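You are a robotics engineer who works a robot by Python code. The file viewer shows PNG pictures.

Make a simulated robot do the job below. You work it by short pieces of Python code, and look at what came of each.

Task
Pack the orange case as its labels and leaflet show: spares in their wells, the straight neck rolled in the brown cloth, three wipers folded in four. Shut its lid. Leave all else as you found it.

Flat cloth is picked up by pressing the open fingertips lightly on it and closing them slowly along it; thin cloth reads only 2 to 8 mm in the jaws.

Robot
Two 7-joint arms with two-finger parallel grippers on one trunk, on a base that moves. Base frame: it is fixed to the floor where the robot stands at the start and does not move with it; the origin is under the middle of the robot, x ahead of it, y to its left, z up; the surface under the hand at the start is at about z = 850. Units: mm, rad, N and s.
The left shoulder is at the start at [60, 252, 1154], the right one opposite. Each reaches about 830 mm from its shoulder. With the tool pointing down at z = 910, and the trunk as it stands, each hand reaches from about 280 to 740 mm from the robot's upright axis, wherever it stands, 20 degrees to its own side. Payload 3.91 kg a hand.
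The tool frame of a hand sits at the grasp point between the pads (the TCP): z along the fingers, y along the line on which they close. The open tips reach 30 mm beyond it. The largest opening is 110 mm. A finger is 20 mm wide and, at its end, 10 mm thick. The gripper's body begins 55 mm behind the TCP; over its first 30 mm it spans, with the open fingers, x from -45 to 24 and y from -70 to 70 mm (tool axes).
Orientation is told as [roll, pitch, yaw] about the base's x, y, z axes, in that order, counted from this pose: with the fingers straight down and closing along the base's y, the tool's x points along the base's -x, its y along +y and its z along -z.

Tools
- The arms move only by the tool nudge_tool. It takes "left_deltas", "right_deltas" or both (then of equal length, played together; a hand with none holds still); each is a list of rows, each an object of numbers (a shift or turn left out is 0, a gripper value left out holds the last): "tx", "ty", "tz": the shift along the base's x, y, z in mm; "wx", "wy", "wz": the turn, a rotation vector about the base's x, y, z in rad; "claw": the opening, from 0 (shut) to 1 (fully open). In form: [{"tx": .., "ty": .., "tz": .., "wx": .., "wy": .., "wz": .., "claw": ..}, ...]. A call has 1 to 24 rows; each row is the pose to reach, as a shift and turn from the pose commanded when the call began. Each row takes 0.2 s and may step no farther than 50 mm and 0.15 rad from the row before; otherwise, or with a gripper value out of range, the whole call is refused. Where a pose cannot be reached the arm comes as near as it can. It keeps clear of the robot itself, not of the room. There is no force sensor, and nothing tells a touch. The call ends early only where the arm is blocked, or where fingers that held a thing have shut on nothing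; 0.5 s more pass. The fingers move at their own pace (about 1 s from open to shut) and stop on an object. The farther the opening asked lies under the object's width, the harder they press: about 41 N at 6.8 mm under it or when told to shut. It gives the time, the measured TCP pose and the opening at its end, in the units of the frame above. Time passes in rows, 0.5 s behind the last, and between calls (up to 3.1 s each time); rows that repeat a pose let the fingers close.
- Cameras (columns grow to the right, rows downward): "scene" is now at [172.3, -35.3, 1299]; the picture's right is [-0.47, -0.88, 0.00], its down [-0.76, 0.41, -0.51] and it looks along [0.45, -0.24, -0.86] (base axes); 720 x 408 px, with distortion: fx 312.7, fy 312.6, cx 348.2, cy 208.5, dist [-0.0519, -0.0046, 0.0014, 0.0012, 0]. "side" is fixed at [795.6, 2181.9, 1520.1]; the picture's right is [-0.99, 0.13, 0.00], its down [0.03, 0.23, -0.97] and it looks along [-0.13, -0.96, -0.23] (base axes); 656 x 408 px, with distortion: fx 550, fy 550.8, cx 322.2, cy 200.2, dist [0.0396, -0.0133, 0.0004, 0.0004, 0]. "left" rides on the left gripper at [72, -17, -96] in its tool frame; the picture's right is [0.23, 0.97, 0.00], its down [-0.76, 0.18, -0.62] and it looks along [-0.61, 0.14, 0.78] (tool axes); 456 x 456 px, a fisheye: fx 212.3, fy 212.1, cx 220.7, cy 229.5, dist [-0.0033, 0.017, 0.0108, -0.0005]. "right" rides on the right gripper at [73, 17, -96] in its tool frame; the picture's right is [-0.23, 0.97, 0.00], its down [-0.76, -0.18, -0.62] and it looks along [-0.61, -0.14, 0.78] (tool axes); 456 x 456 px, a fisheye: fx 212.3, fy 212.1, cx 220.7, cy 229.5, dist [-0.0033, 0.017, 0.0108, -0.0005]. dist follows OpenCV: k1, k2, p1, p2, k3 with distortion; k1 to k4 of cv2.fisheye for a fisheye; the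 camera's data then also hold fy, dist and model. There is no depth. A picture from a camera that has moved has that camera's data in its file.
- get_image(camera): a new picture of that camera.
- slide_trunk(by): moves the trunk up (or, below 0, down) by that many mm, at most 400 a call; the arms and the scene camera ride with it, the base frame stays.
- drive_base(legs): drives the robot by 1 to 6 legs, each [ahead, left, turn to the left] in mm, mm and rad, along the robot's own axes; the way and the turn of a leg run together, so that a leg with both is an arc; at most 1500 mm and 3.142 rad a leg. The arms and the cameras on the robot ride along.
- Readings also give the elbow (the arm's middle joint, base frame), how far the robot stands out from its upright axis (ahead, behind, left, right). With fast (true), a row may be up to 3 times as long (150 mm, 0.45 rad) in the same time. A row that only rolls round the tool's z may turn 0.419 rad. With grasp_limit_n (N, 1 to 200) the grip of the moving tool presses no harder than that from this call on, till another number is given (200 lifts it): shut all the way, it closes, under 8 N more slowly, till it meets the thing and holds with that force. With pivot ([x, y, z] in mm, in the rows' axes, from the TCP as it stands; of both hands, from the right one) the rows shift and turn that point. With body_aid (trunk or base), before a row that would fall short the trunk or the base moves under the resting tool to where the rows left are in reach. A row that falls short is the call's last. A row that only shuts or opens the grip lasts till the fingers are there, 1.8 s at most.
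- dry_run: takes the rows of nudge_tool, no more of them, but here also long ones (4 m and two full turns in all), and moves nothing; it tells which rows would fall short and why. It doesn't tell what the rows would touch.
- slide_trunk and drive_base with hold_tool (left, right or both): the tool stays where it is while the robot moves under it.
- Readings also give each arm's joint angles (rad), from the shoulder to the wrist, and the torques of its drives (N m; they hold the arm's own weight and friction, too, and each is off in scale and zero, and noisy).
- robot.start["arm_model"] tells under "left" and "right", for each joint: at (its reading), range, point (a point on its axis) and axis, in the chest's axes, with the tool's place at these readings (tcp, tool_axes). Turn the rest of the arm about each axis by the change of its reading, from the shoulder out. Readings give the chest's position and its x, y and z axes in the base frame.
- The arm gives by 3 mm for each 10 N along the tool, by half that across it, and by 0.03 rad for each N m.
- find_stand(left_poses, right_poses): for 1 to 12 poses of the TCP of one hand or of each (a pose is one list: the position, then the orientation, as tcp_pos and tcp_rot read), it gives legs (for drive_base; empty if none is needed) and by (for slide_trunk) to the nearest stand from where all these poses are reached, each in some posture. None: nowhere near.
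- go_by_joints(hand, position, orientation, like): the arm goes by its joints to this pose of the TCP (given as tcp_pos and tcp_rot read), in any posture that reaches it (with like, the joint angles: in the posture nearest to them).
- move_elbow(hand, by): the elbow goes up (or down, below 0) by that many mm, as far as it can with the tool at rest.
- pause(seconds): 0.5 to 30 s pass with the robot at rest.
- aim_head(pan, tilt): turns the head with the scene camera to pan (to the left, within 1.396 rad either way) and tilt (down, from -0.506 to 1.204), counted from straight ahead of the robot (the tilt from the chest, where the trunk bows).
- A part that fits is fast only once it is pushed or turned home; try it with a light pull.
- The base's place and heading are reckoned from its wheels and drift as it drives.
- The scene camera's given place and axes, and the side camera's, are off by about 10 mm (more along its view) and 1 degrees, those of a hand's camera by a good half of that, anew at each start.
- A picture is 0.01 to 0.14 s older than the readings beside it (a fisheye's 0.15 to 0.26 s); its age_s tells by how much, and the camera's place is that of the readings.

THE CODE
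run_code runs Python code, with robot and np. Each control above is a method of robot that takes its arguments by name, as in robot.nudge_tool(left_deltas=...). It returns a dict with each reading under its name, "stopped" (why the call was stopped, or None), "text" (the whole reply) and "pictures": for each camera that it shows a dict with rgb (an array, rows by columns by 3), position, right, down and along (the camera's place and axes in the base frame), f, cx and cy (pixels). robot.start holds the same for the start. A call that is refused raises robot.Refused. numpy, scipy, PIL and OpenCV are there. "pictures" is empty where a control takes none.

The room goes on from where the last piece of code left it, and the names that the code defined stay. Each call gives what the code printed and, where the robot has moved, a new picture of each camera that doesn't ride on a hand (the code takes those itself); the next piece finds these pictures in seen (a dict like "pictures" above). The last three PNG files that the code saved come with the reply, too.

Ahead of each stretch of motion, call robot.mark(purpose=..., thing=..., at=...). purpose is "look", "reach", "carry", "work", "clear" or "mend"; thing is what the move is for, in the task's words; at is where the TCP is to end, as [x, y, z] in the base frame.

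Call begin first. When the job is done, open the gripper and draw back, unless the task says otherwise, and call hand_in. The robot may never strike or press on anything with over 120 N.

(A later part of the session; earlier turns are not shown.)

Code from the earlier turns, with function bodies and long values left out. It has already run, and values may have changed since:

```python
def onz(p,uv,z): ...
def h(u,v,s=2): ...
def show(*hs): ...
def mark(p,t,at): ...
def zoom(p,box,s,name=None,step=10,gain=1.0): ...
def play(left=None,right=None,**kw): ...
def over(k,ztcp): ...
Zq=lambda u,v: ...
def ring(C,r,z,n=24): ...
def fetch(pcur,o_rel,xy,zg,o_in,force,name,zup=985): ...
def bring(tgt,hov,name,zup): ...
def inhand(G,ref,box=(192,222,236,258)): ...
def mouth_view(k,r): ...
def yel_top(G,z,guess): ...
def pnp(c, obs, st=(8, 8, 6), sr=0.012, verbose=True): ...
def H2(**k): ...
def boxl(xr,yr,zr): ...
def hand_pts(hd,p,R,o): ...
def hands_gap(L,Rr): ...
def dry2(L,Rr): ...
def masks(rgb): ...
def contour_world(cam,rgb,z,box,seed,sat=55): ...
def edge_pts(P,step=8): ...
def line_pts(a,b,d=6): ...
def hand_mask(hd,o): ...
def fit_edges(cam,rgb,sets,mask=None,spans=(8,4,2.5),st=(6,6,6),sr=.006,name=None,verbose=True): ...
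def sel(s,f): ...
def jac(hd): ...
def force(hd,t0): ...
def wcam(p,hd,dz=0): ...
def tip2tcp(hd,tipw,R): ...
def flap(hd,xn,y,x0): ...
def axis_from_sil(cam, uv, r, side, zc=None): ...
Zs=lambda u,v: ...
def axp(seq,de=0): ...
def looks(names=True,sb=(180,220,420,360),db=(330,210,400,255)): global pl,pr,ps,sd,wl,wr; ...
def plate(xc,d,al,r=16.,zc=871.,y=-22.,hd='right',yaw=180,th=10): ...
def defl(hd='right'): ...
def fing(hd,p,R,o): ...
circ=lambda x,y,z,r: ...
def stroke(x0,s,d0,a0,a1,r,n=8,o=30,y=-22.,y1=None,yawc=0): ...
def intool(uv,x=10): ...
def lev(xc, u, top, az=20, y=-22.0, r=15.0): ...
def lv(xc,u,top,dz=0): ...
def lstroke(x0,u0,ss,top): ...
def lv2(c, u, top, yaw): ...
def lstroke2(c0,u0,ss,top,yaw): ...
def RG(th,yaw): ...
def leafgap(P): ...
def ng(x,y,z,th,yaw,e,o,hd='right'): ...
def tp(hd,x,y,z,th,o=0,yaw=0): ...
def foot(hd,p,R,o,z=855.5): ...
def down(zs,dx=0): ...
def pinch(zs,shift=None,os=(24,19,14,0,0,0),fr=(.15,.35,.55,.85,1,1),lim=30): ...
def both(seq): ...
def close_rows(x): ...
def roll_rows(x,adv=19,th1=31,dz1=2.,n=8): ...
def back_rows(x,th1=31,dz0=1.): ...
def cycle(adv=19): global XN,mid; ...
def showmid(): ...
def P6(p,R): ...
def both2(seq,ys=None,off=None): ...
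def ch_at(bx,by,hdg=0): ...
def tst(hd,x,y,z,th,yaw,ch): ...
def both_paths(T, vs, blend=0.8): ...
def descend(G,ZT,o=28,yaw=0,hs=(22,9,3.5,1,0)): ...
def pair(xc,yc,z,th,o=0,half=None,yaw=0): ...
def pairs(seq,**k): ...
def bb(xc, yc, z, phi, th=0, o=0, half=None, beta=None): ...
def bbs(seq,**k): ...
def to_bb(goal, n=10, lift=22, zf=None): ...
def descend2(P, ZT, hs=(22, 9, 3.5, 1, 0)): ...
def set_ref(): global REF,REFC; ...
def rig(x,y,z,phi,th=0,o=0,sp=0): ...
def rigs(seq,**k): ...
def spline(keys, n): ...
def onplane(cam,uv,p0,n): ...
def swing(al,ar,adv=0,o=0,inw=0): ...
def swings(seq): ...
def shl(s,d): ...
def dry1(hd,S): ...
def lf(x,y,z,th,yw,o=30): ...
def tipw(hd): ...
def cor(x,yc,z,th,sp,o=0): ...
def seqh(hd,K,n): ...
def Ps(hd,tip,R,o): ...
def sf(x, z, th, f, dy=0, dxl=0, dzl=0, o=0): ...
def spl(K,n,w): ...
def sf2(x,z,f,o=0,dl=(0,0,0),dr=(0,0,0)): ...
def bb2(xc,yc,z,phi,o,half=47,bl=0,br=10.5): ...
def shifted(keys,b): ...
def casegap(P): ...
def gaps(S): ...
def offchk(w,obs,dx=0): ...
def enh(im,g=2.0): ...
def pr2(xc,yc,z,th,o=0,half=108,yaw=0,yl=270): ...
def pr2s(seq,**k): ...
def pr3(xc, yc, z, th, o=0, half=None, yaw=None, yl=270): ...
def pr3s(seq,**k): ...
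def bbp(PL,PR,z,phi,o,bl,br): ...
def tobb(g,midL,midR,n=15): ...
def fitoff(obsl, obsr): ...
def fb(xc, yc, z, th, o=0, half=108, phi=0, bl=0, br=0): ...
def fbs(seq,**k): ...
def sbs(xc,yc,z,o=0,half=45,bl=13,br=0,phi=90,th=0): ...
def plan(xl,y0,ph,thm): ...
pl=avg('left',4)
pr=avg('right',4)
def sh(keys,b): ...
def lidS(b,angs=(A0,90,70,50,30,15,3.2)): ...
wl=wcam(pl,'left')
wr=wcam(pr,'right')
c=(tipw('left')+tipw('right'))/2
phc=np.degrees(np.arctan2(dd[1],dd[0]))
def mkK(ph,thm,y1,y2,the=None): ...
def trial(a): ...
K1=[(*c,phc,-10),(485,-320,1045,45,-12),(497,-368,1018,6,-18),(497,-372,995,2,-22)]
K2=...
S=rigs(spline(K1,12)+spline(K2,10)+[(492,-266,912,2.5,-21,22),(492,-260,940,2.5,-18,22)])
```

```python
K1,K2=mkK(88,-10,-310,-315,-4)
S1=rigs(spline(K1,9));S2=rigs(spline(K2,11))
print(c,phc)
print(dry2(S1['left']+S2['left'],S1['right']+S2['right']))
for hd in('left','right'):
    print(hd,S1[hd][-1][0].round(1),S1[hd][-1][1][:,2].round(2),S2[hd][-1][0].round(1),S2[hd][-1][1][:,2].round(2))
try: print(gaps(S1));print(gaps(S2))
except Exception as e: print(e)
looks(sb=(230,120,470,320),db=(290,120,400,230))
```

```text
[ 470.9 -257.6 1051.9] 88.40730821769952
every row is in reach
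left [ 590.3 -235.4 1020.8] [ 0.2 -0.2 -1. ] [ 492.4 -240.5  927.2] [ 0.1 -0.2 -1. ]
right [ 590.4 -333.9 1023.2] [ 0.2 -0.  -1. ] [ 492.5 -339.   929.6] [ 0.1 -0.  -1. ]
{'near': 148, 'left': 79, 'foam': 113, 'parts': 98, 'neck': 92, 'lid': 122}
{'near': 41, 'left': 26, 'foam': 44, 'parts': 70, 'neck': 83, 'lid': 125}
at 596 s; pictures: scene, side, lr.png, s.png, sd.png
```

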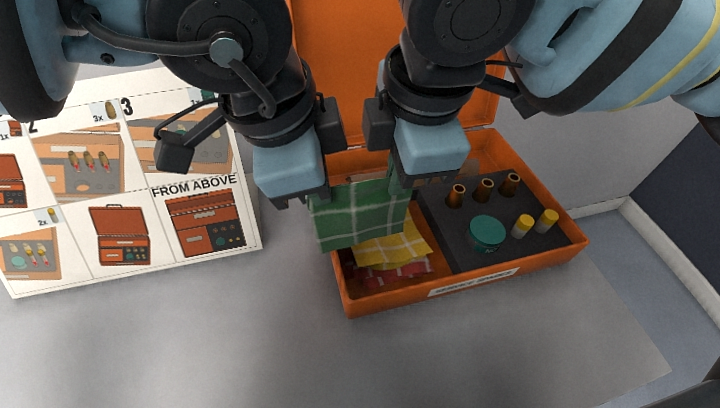

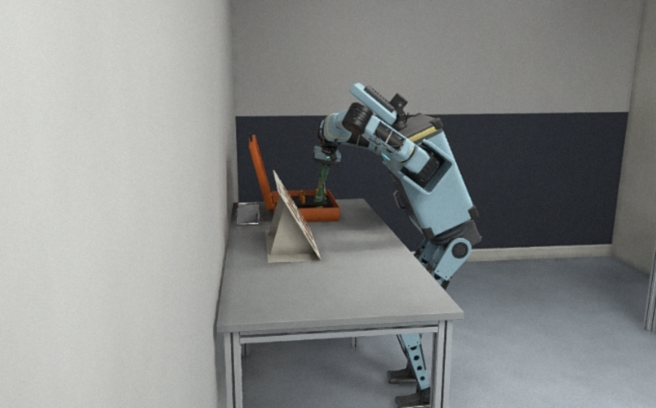

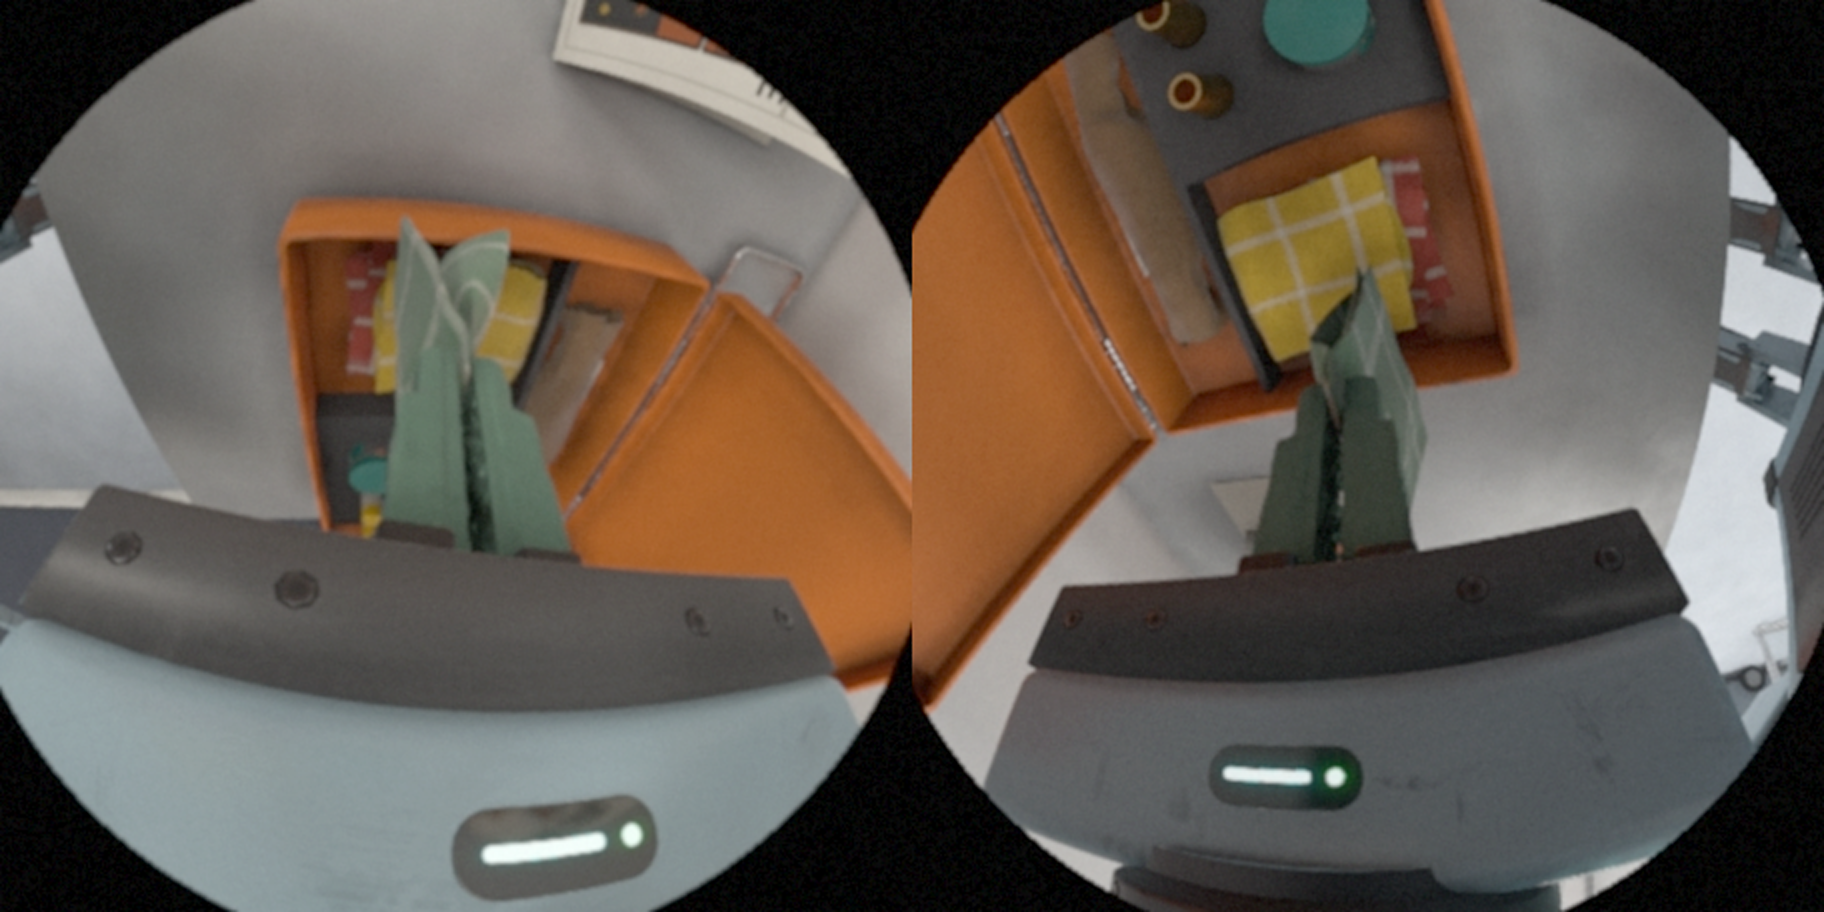

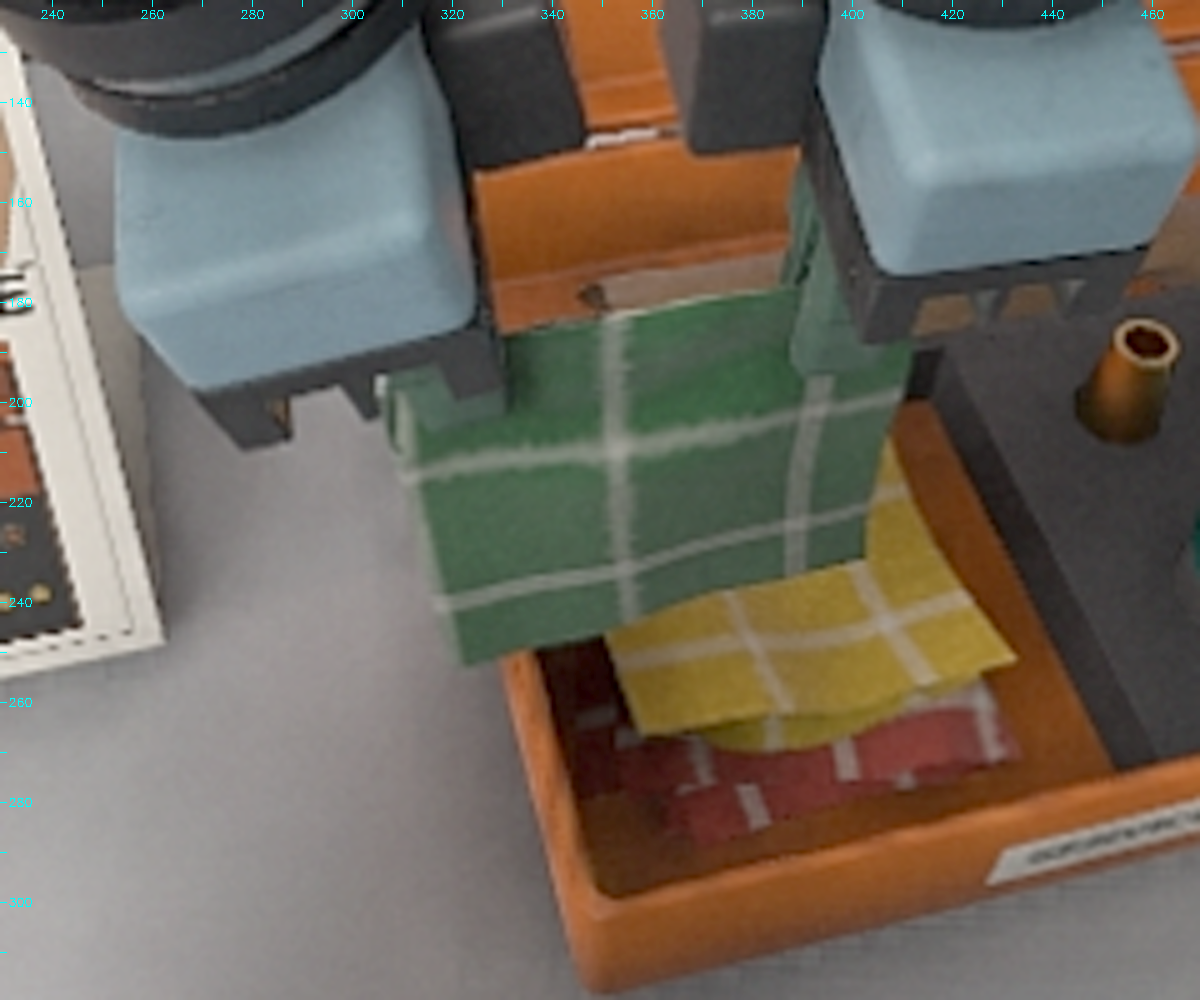

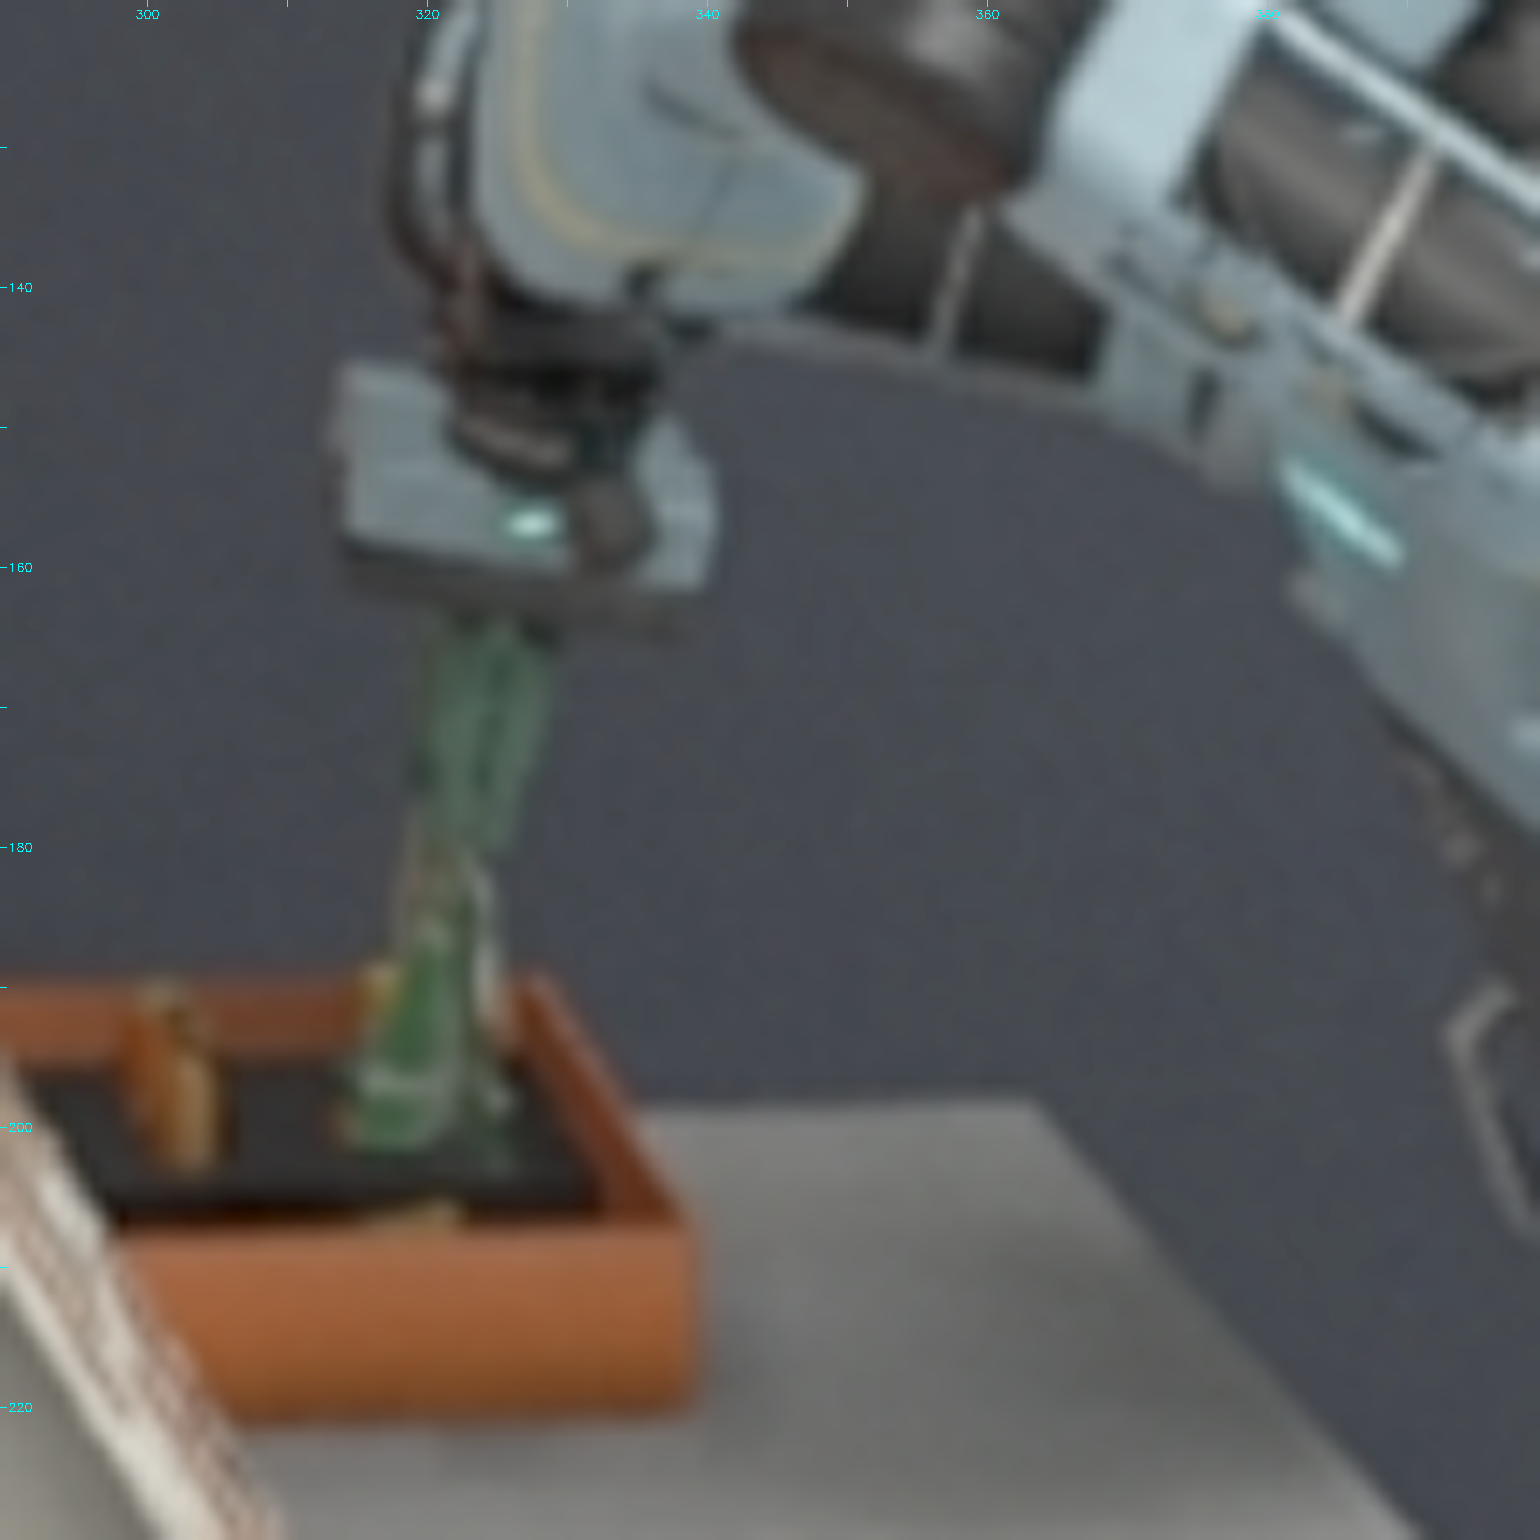

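```python
mark('carry','green wiper',S2['right'][-1][0])
play(**S1)
show()
looks(sb=(280,100,520,300),db=(280,140,350,225))
```

```text
left pos [590.2, -236.1, 1021.1] rot [0.18, -0.225, -1.639] open 3.5 elb [434.0, 78.9, 1281.0] 
   q [2.419, 0.023, -1.984, 1.428, -1.169, 0.993, 2.791] tq [17.1, 5.51, 6.94, -3.75, 0.26, -0.63, -0.43] 
   cmd [ 590.3 -235.4 1020.8]
right pos [590.3, -334.6, 1023.5] rot [-0.173, 0.002, 1.545] open 4.3 elb [404.0, -599.1, 1173.0] 
   q [2.049, 0.707, -1.471, 1.834, 1.48, -1.62, -0.412] tq [15.48, 0.26, 9.22, -0.36, -0.3, 0.01, -0.08] 
   cmd [ 590.4 -333.9 1023.2]
t 598.7 stopped None base [66.5, -160.1, 0.009] chest [109.1, -156.7, 1166.0]
at 600 s; pictures: scene, side, lr.png, s.png, sd.png
```

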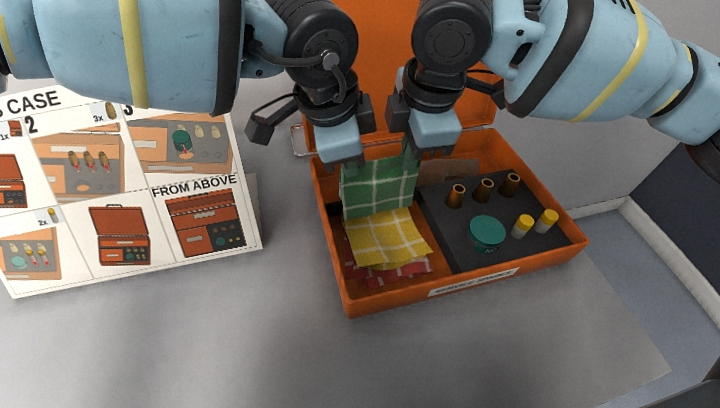

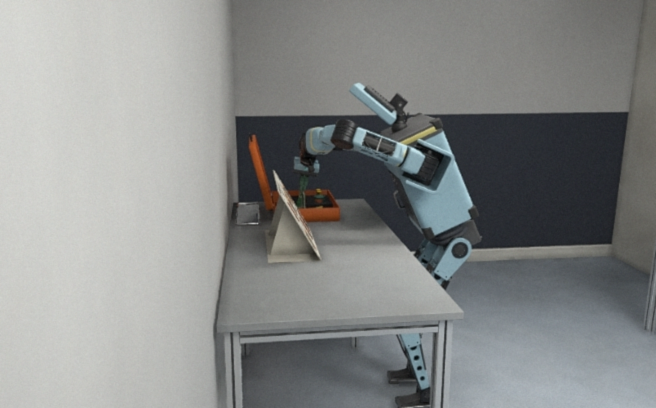

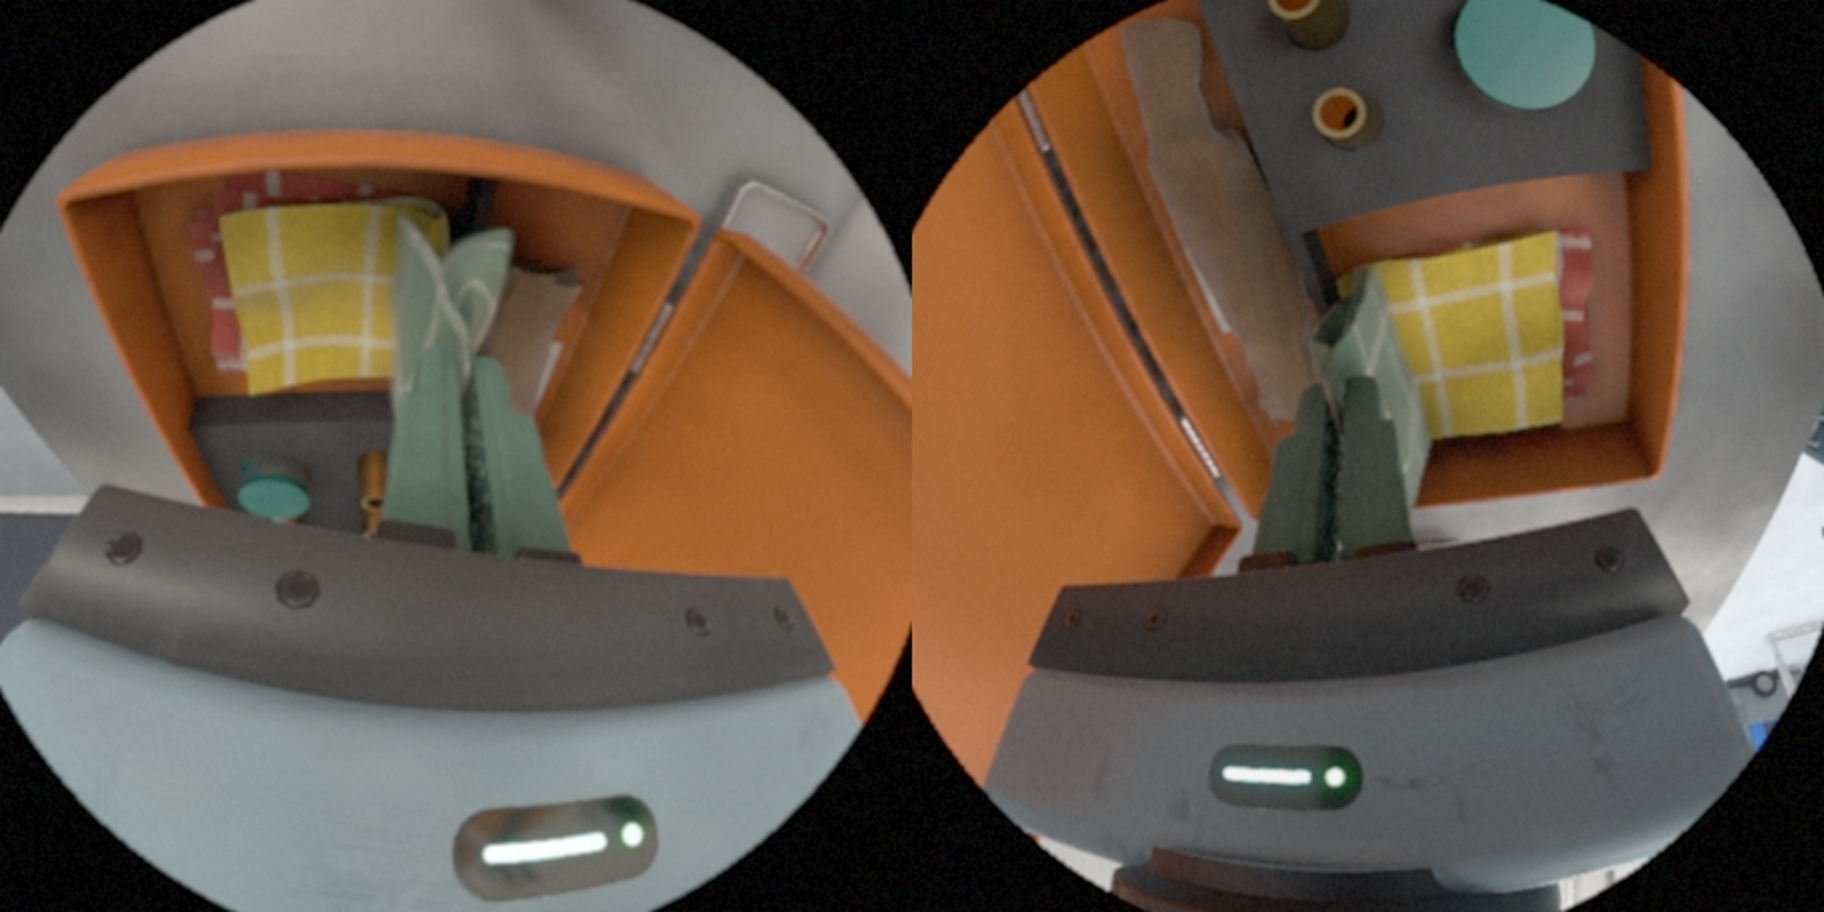

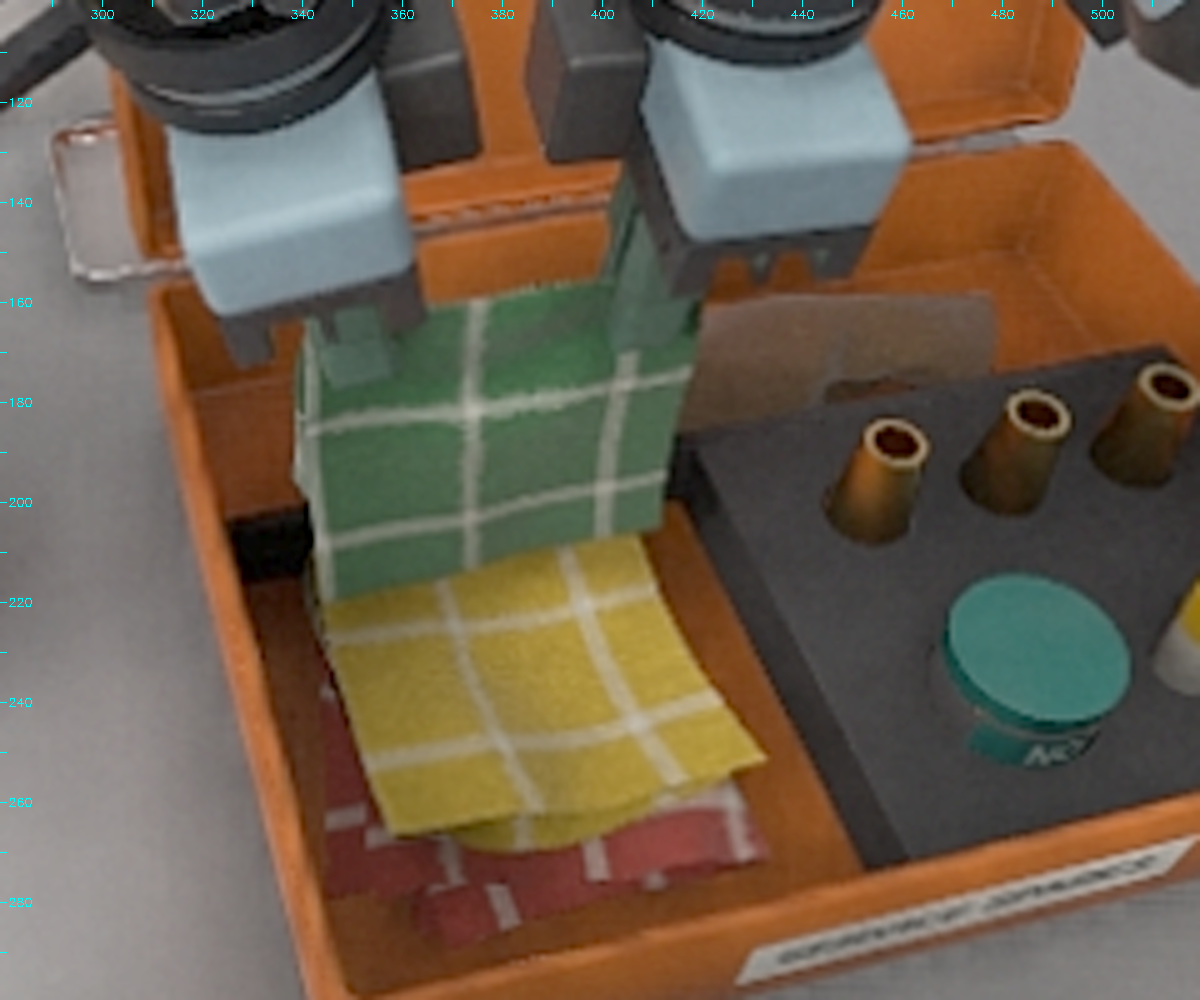

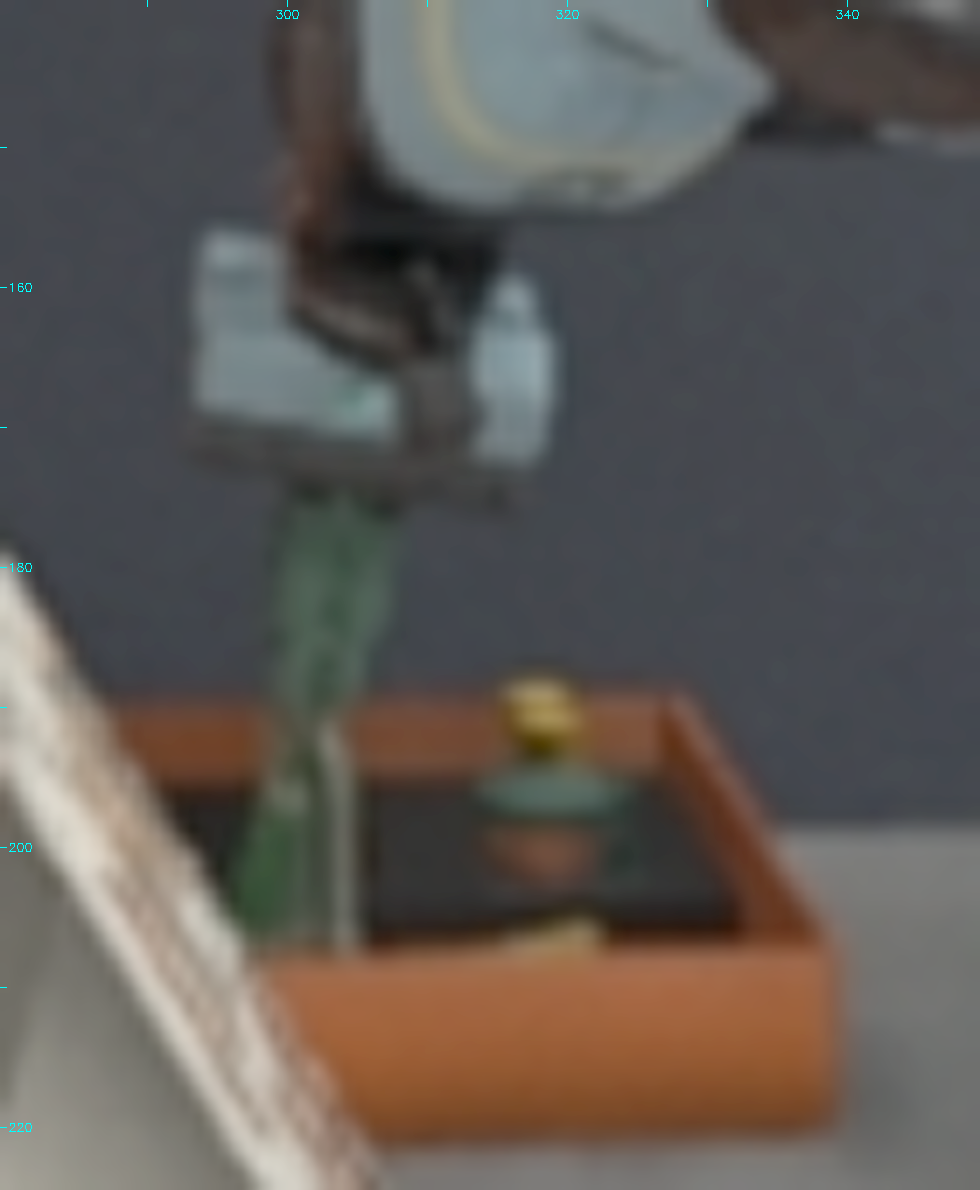

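```python
Sa=rigs(spline(K2[:4],6))
play(**Sa)
show()
looks(sb=(280,100,520,300),db=(280,140,350,225))
```

```text
left pos [534.1, -238.7, 984.8] rot [0.147, -0.225, -1.63] open 3.5 elb [433.0, 80.0, 1284.9] 
   q [2.436, 0.023, -2.032, 1.634, -1.237, 0.888, 2.985] tq [16.0, 7.21, 6.65, -3.87, 0.22, -0.09, -0.45] 
   cmd [ 533.4 -238.3  983.9]
right pos [533.1, -337.4, 986.3] rot [-0.136, -0.002, 1.545] open 4.3 elb [387.9, -621.1, 1153.1] 
   q [1.976, 0.789, -1.485, 2.049, 1.454, -1.6, -0.281] tq [14.55, 0.17, 8.3, -0.1, -0.29, -0.33, -0.04] 
   cmd [ 533.5 -336.8  986.4]
t 602.0 stopped None base [66.5, -160.1, 0.009] chest [109.1, -156.7, 1166.0]
at 602 s; pictures: scene, side, lr.png, s.png, sd.png
```

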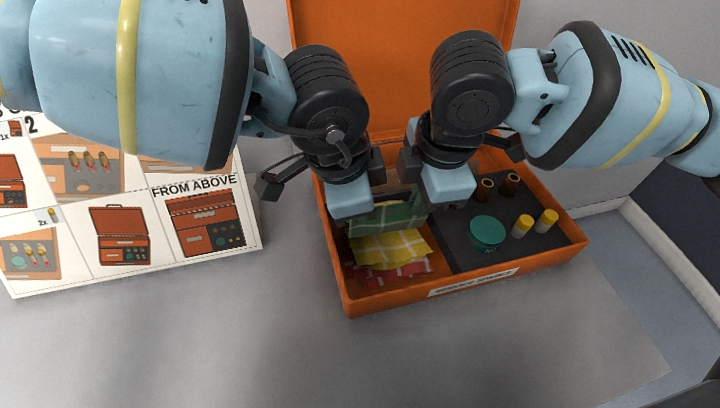

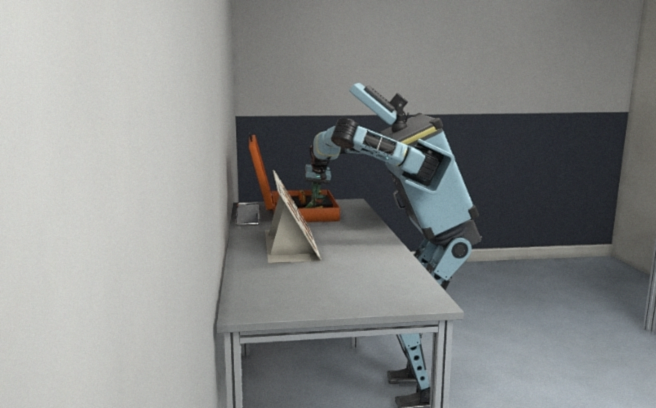

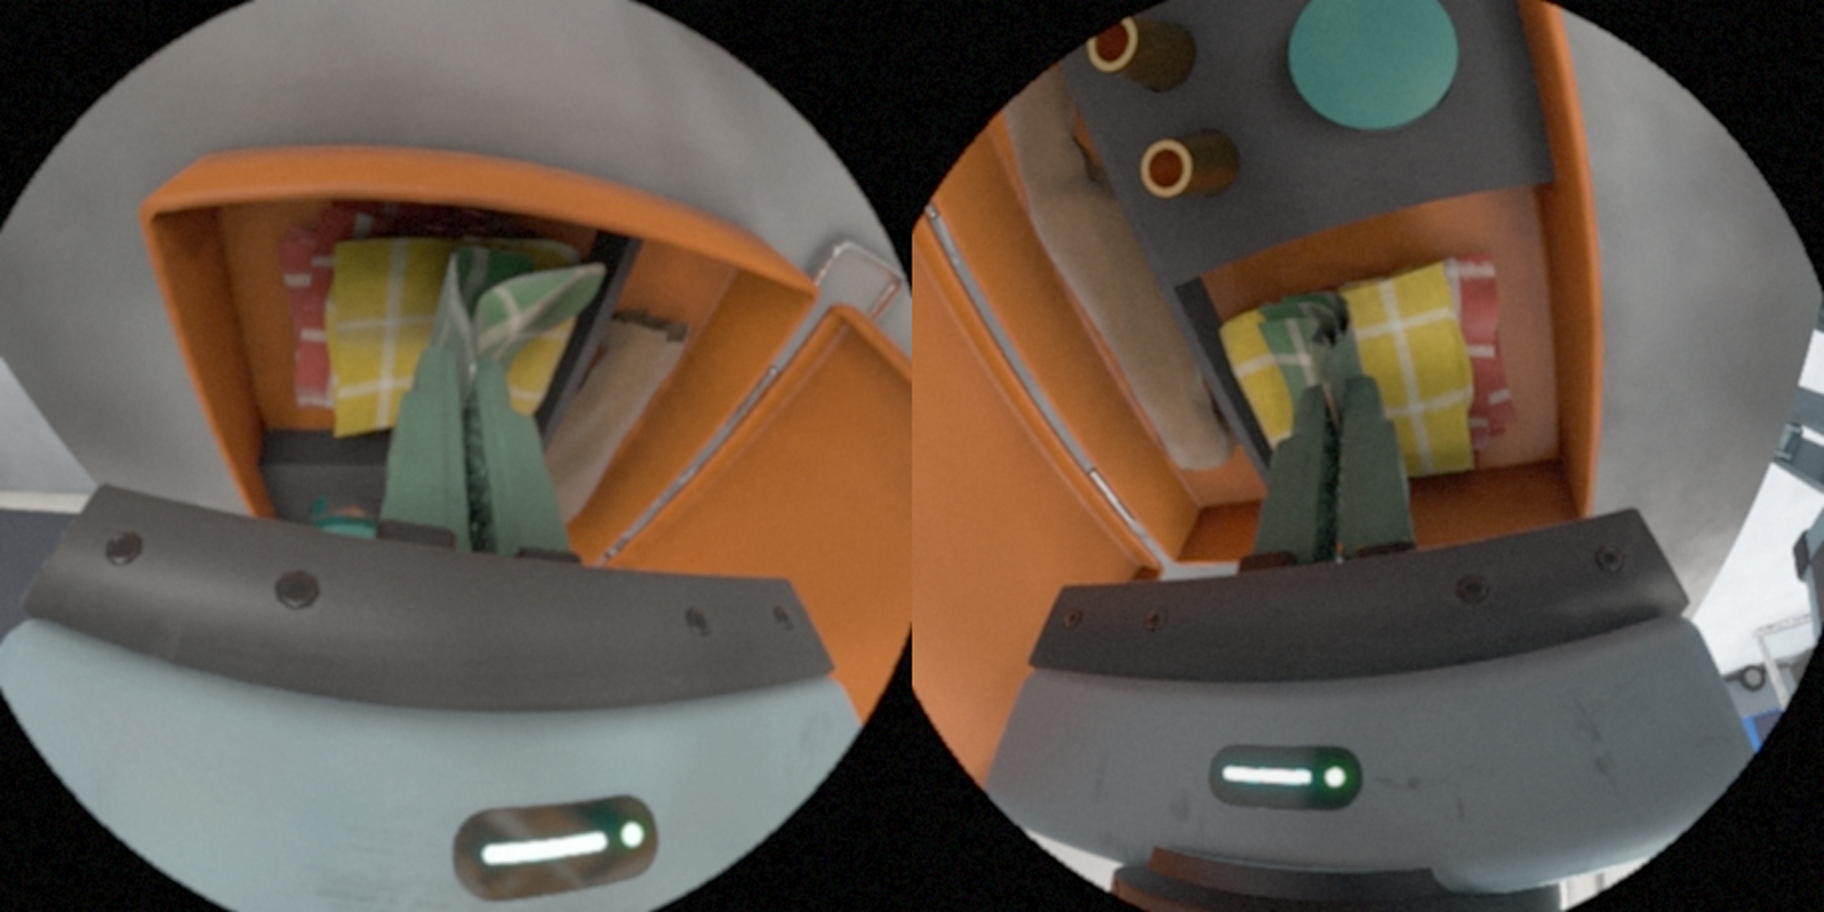

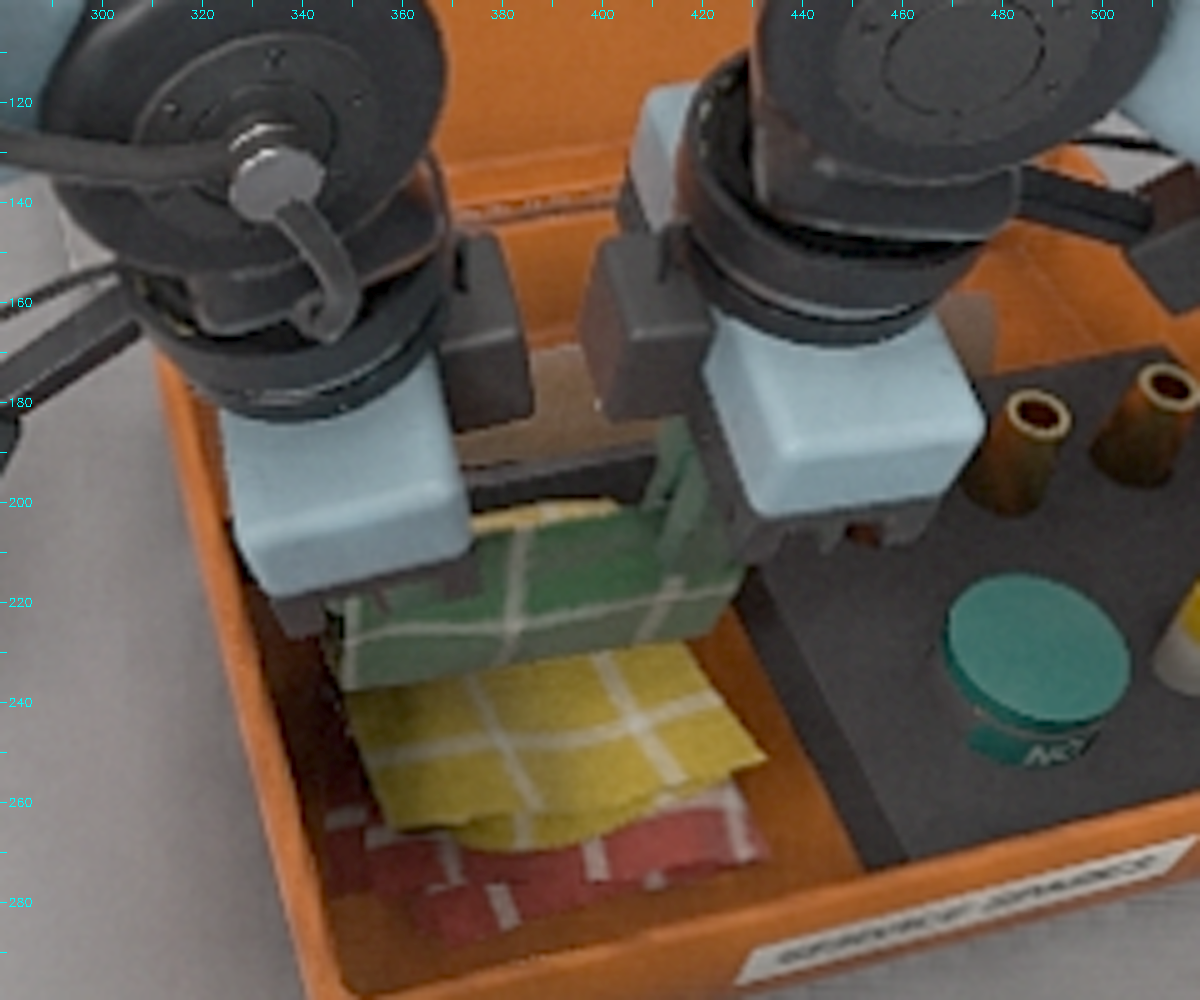

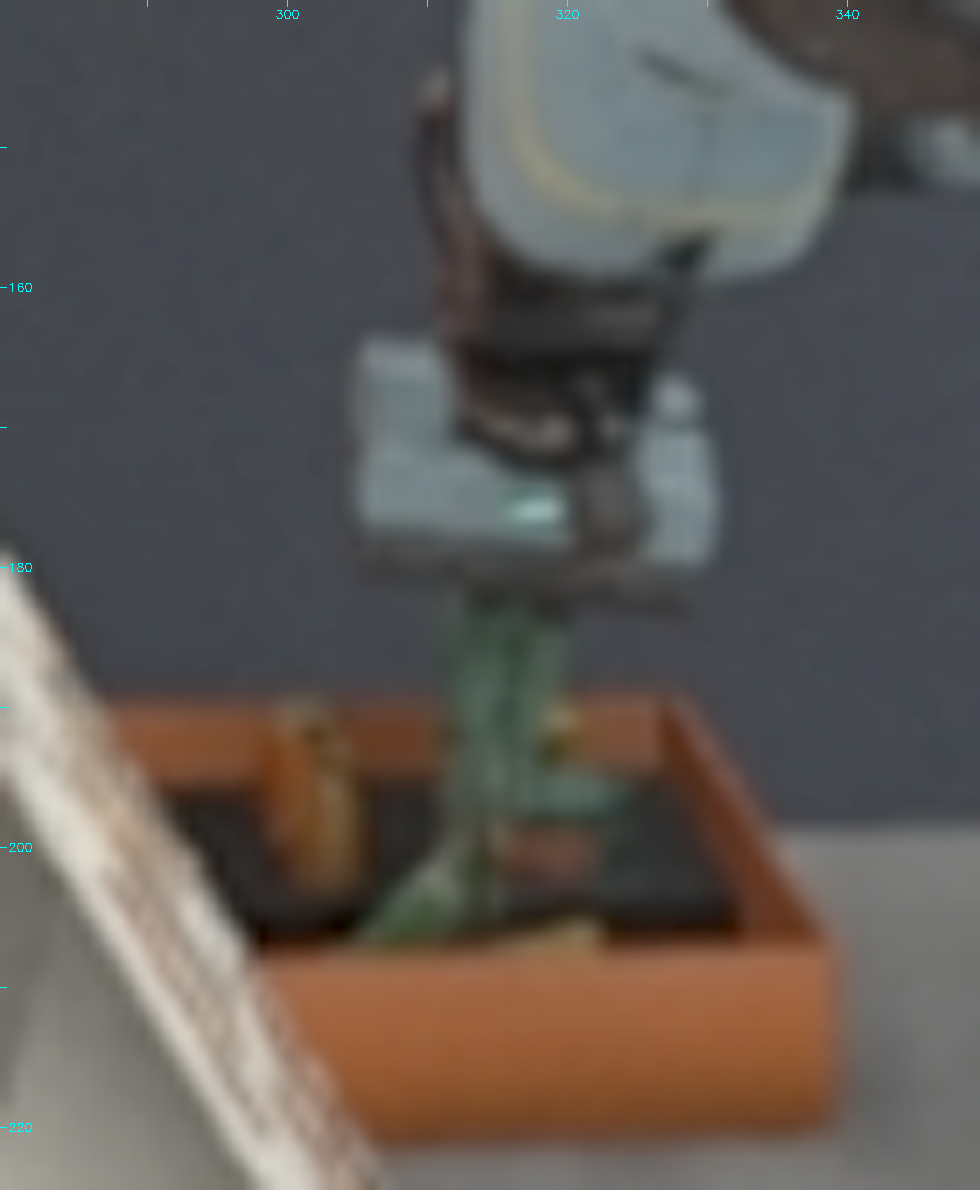

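```python
zoom(pl,(190,95,330,215),8,'zl.png',gain=1.6)
zoom(pr,(140,115,260,225),8,'zr.png',gain=1.8)
for n,w,pts in(('L',wl,[(604,266),(535,258),(456,252)]),('R',wr,[(1258-912,316),(1290-912,298),(1338-912,294)])):
    for u,v in pts: print(n,u,v,[onz(w,h(u,v),z).round(0) for z in (885,895,905)])
```

```text
L 604 266 [array([ 585., -253.,  885.]), array([ 578., -249.,  895.]), array([ 572., -245.,  905.])]
L 535 258 [array([ 550., -257.,  885.]), array([ 546., -253.,  895.]), array([ 542., -249.,  905.])]
L 456 252 [array([ 515., -261.,  885.]), array([ 512., -257.,  895.]), array([ 510., -252.,  905.])]
R 346 316 [array([ 557., -373.,  885.]), array([ 552., -376.,  895.]), array([ 547., -379.,  905.])]
R 378 298 [array([ 537., -378.,  885.]), array([ 533., -381.,  895.]), array([ 530., -383.,  905.])]
R 426 294 [array([ 513., -374.,  885.]), array([ 511., -377.,  895.]), array([ 508., -380.,  905.])]
at 602 s; pictures: zl.png, zr.png
```

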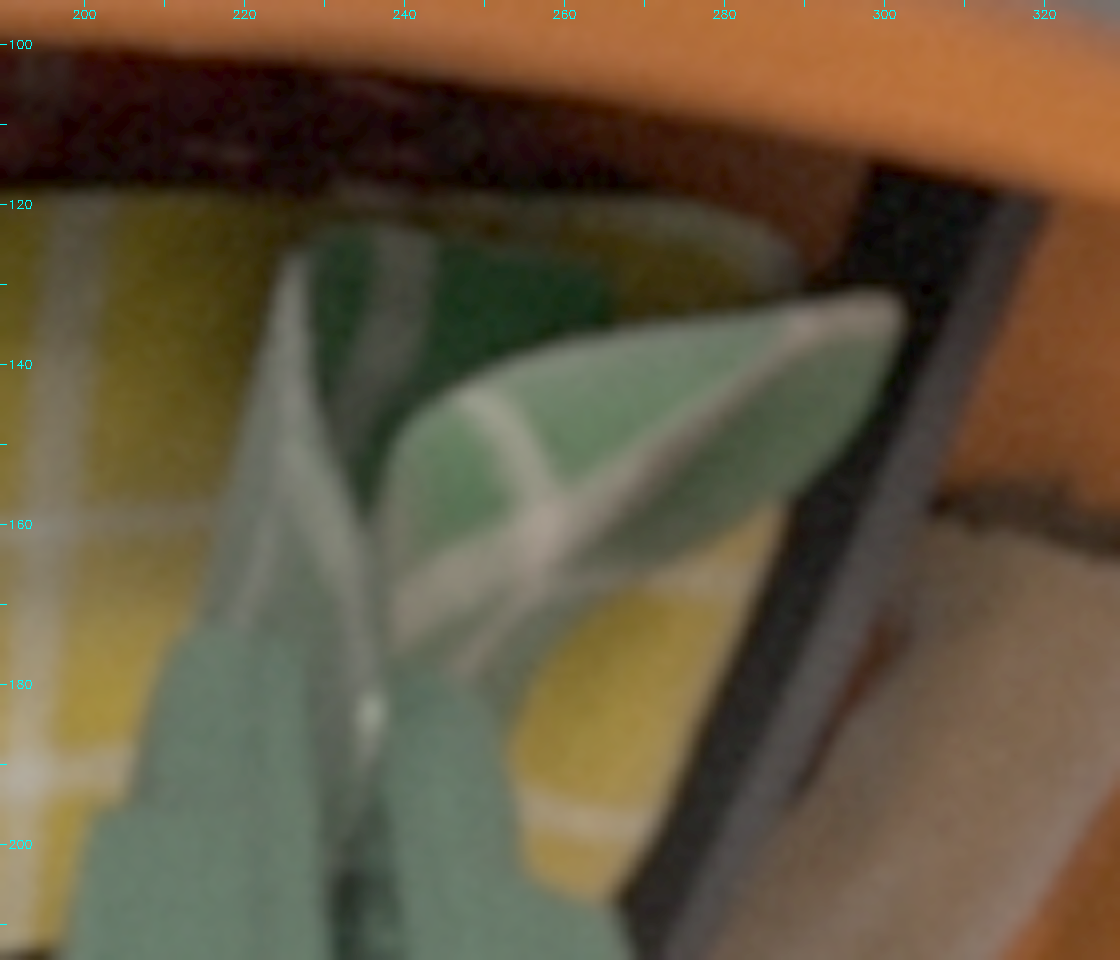

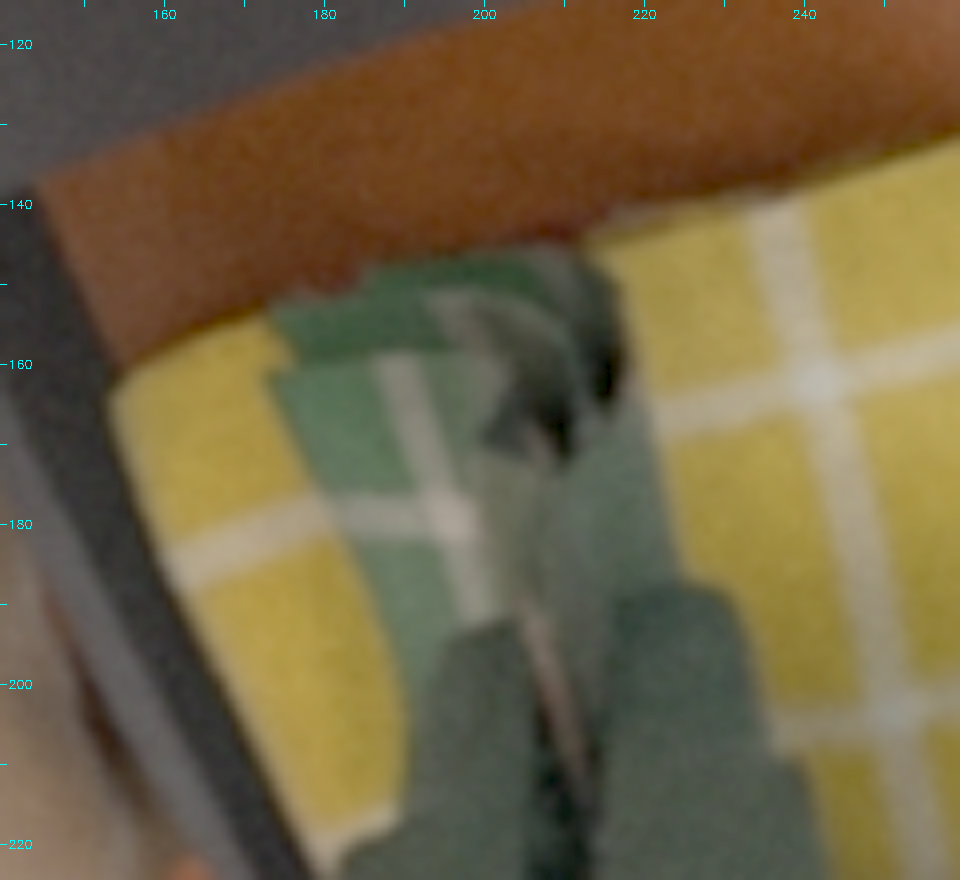

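```python
Kb=[K2[3],(477,-314,931,88,-5.8),(459,-315,902,88,-4)]
Sb=rigs(spline(Kb,7))
t=dry2(Sb['left'],Sb['right']);print(t,gaps(Sb))
if 'every row' in t:
    play(**Sb)
    show();print(defl('left'),defl('right'))
    looks(sb=(280,120,520,320),db=(280,140,350,225))
```

```text
every row is in reach {'near': 38, 'left': 26, 'foam': 44, 'parts': 70, 'neck': 87, 'lid': 169}
left pos [489.4, -241.1, 928.5] rot [0.075, -0.225, -1.62] open 3.5 elb [421.0, 41.1, 1300.0] 
   q [2.512, -0.105, -2.234, 1.73, -1.1, 0.634, 3.019] tq [15.51, 8.98, 4.78, -2.76, 0.2, 0.01, -0.46] 
   cmd [ 489.4 -240.5  928.2]
right pos [489.2, -339.6, 930.3] rot [-0.072, 0.002, 1.541] open 4.3 elb [378.0, -630.9, 1130.0] 
   q [1.894, 0.833, -1.567, 2.162, 1.396, -1.536, -0.195] tq [13.74, 1.85, 8.38, 1.02, -0.08, -0.65, -0.06] 
   cmd [ 489.5 -339.   930.6]
t 603.9 stopped None base [66.5, -160.0, 0.009] chest [109.1, -156.6, 1165.5]
left defl [0.0, -0.6, 0.3] rot [0.09, -0.19, -0.17]
right defl [-0.3, -0.6, -0.3] rot [-0.1, -0.12, -0.02]
None None
at 604 s; pictures: scene, side, lr.png, s.png, sd.png
```

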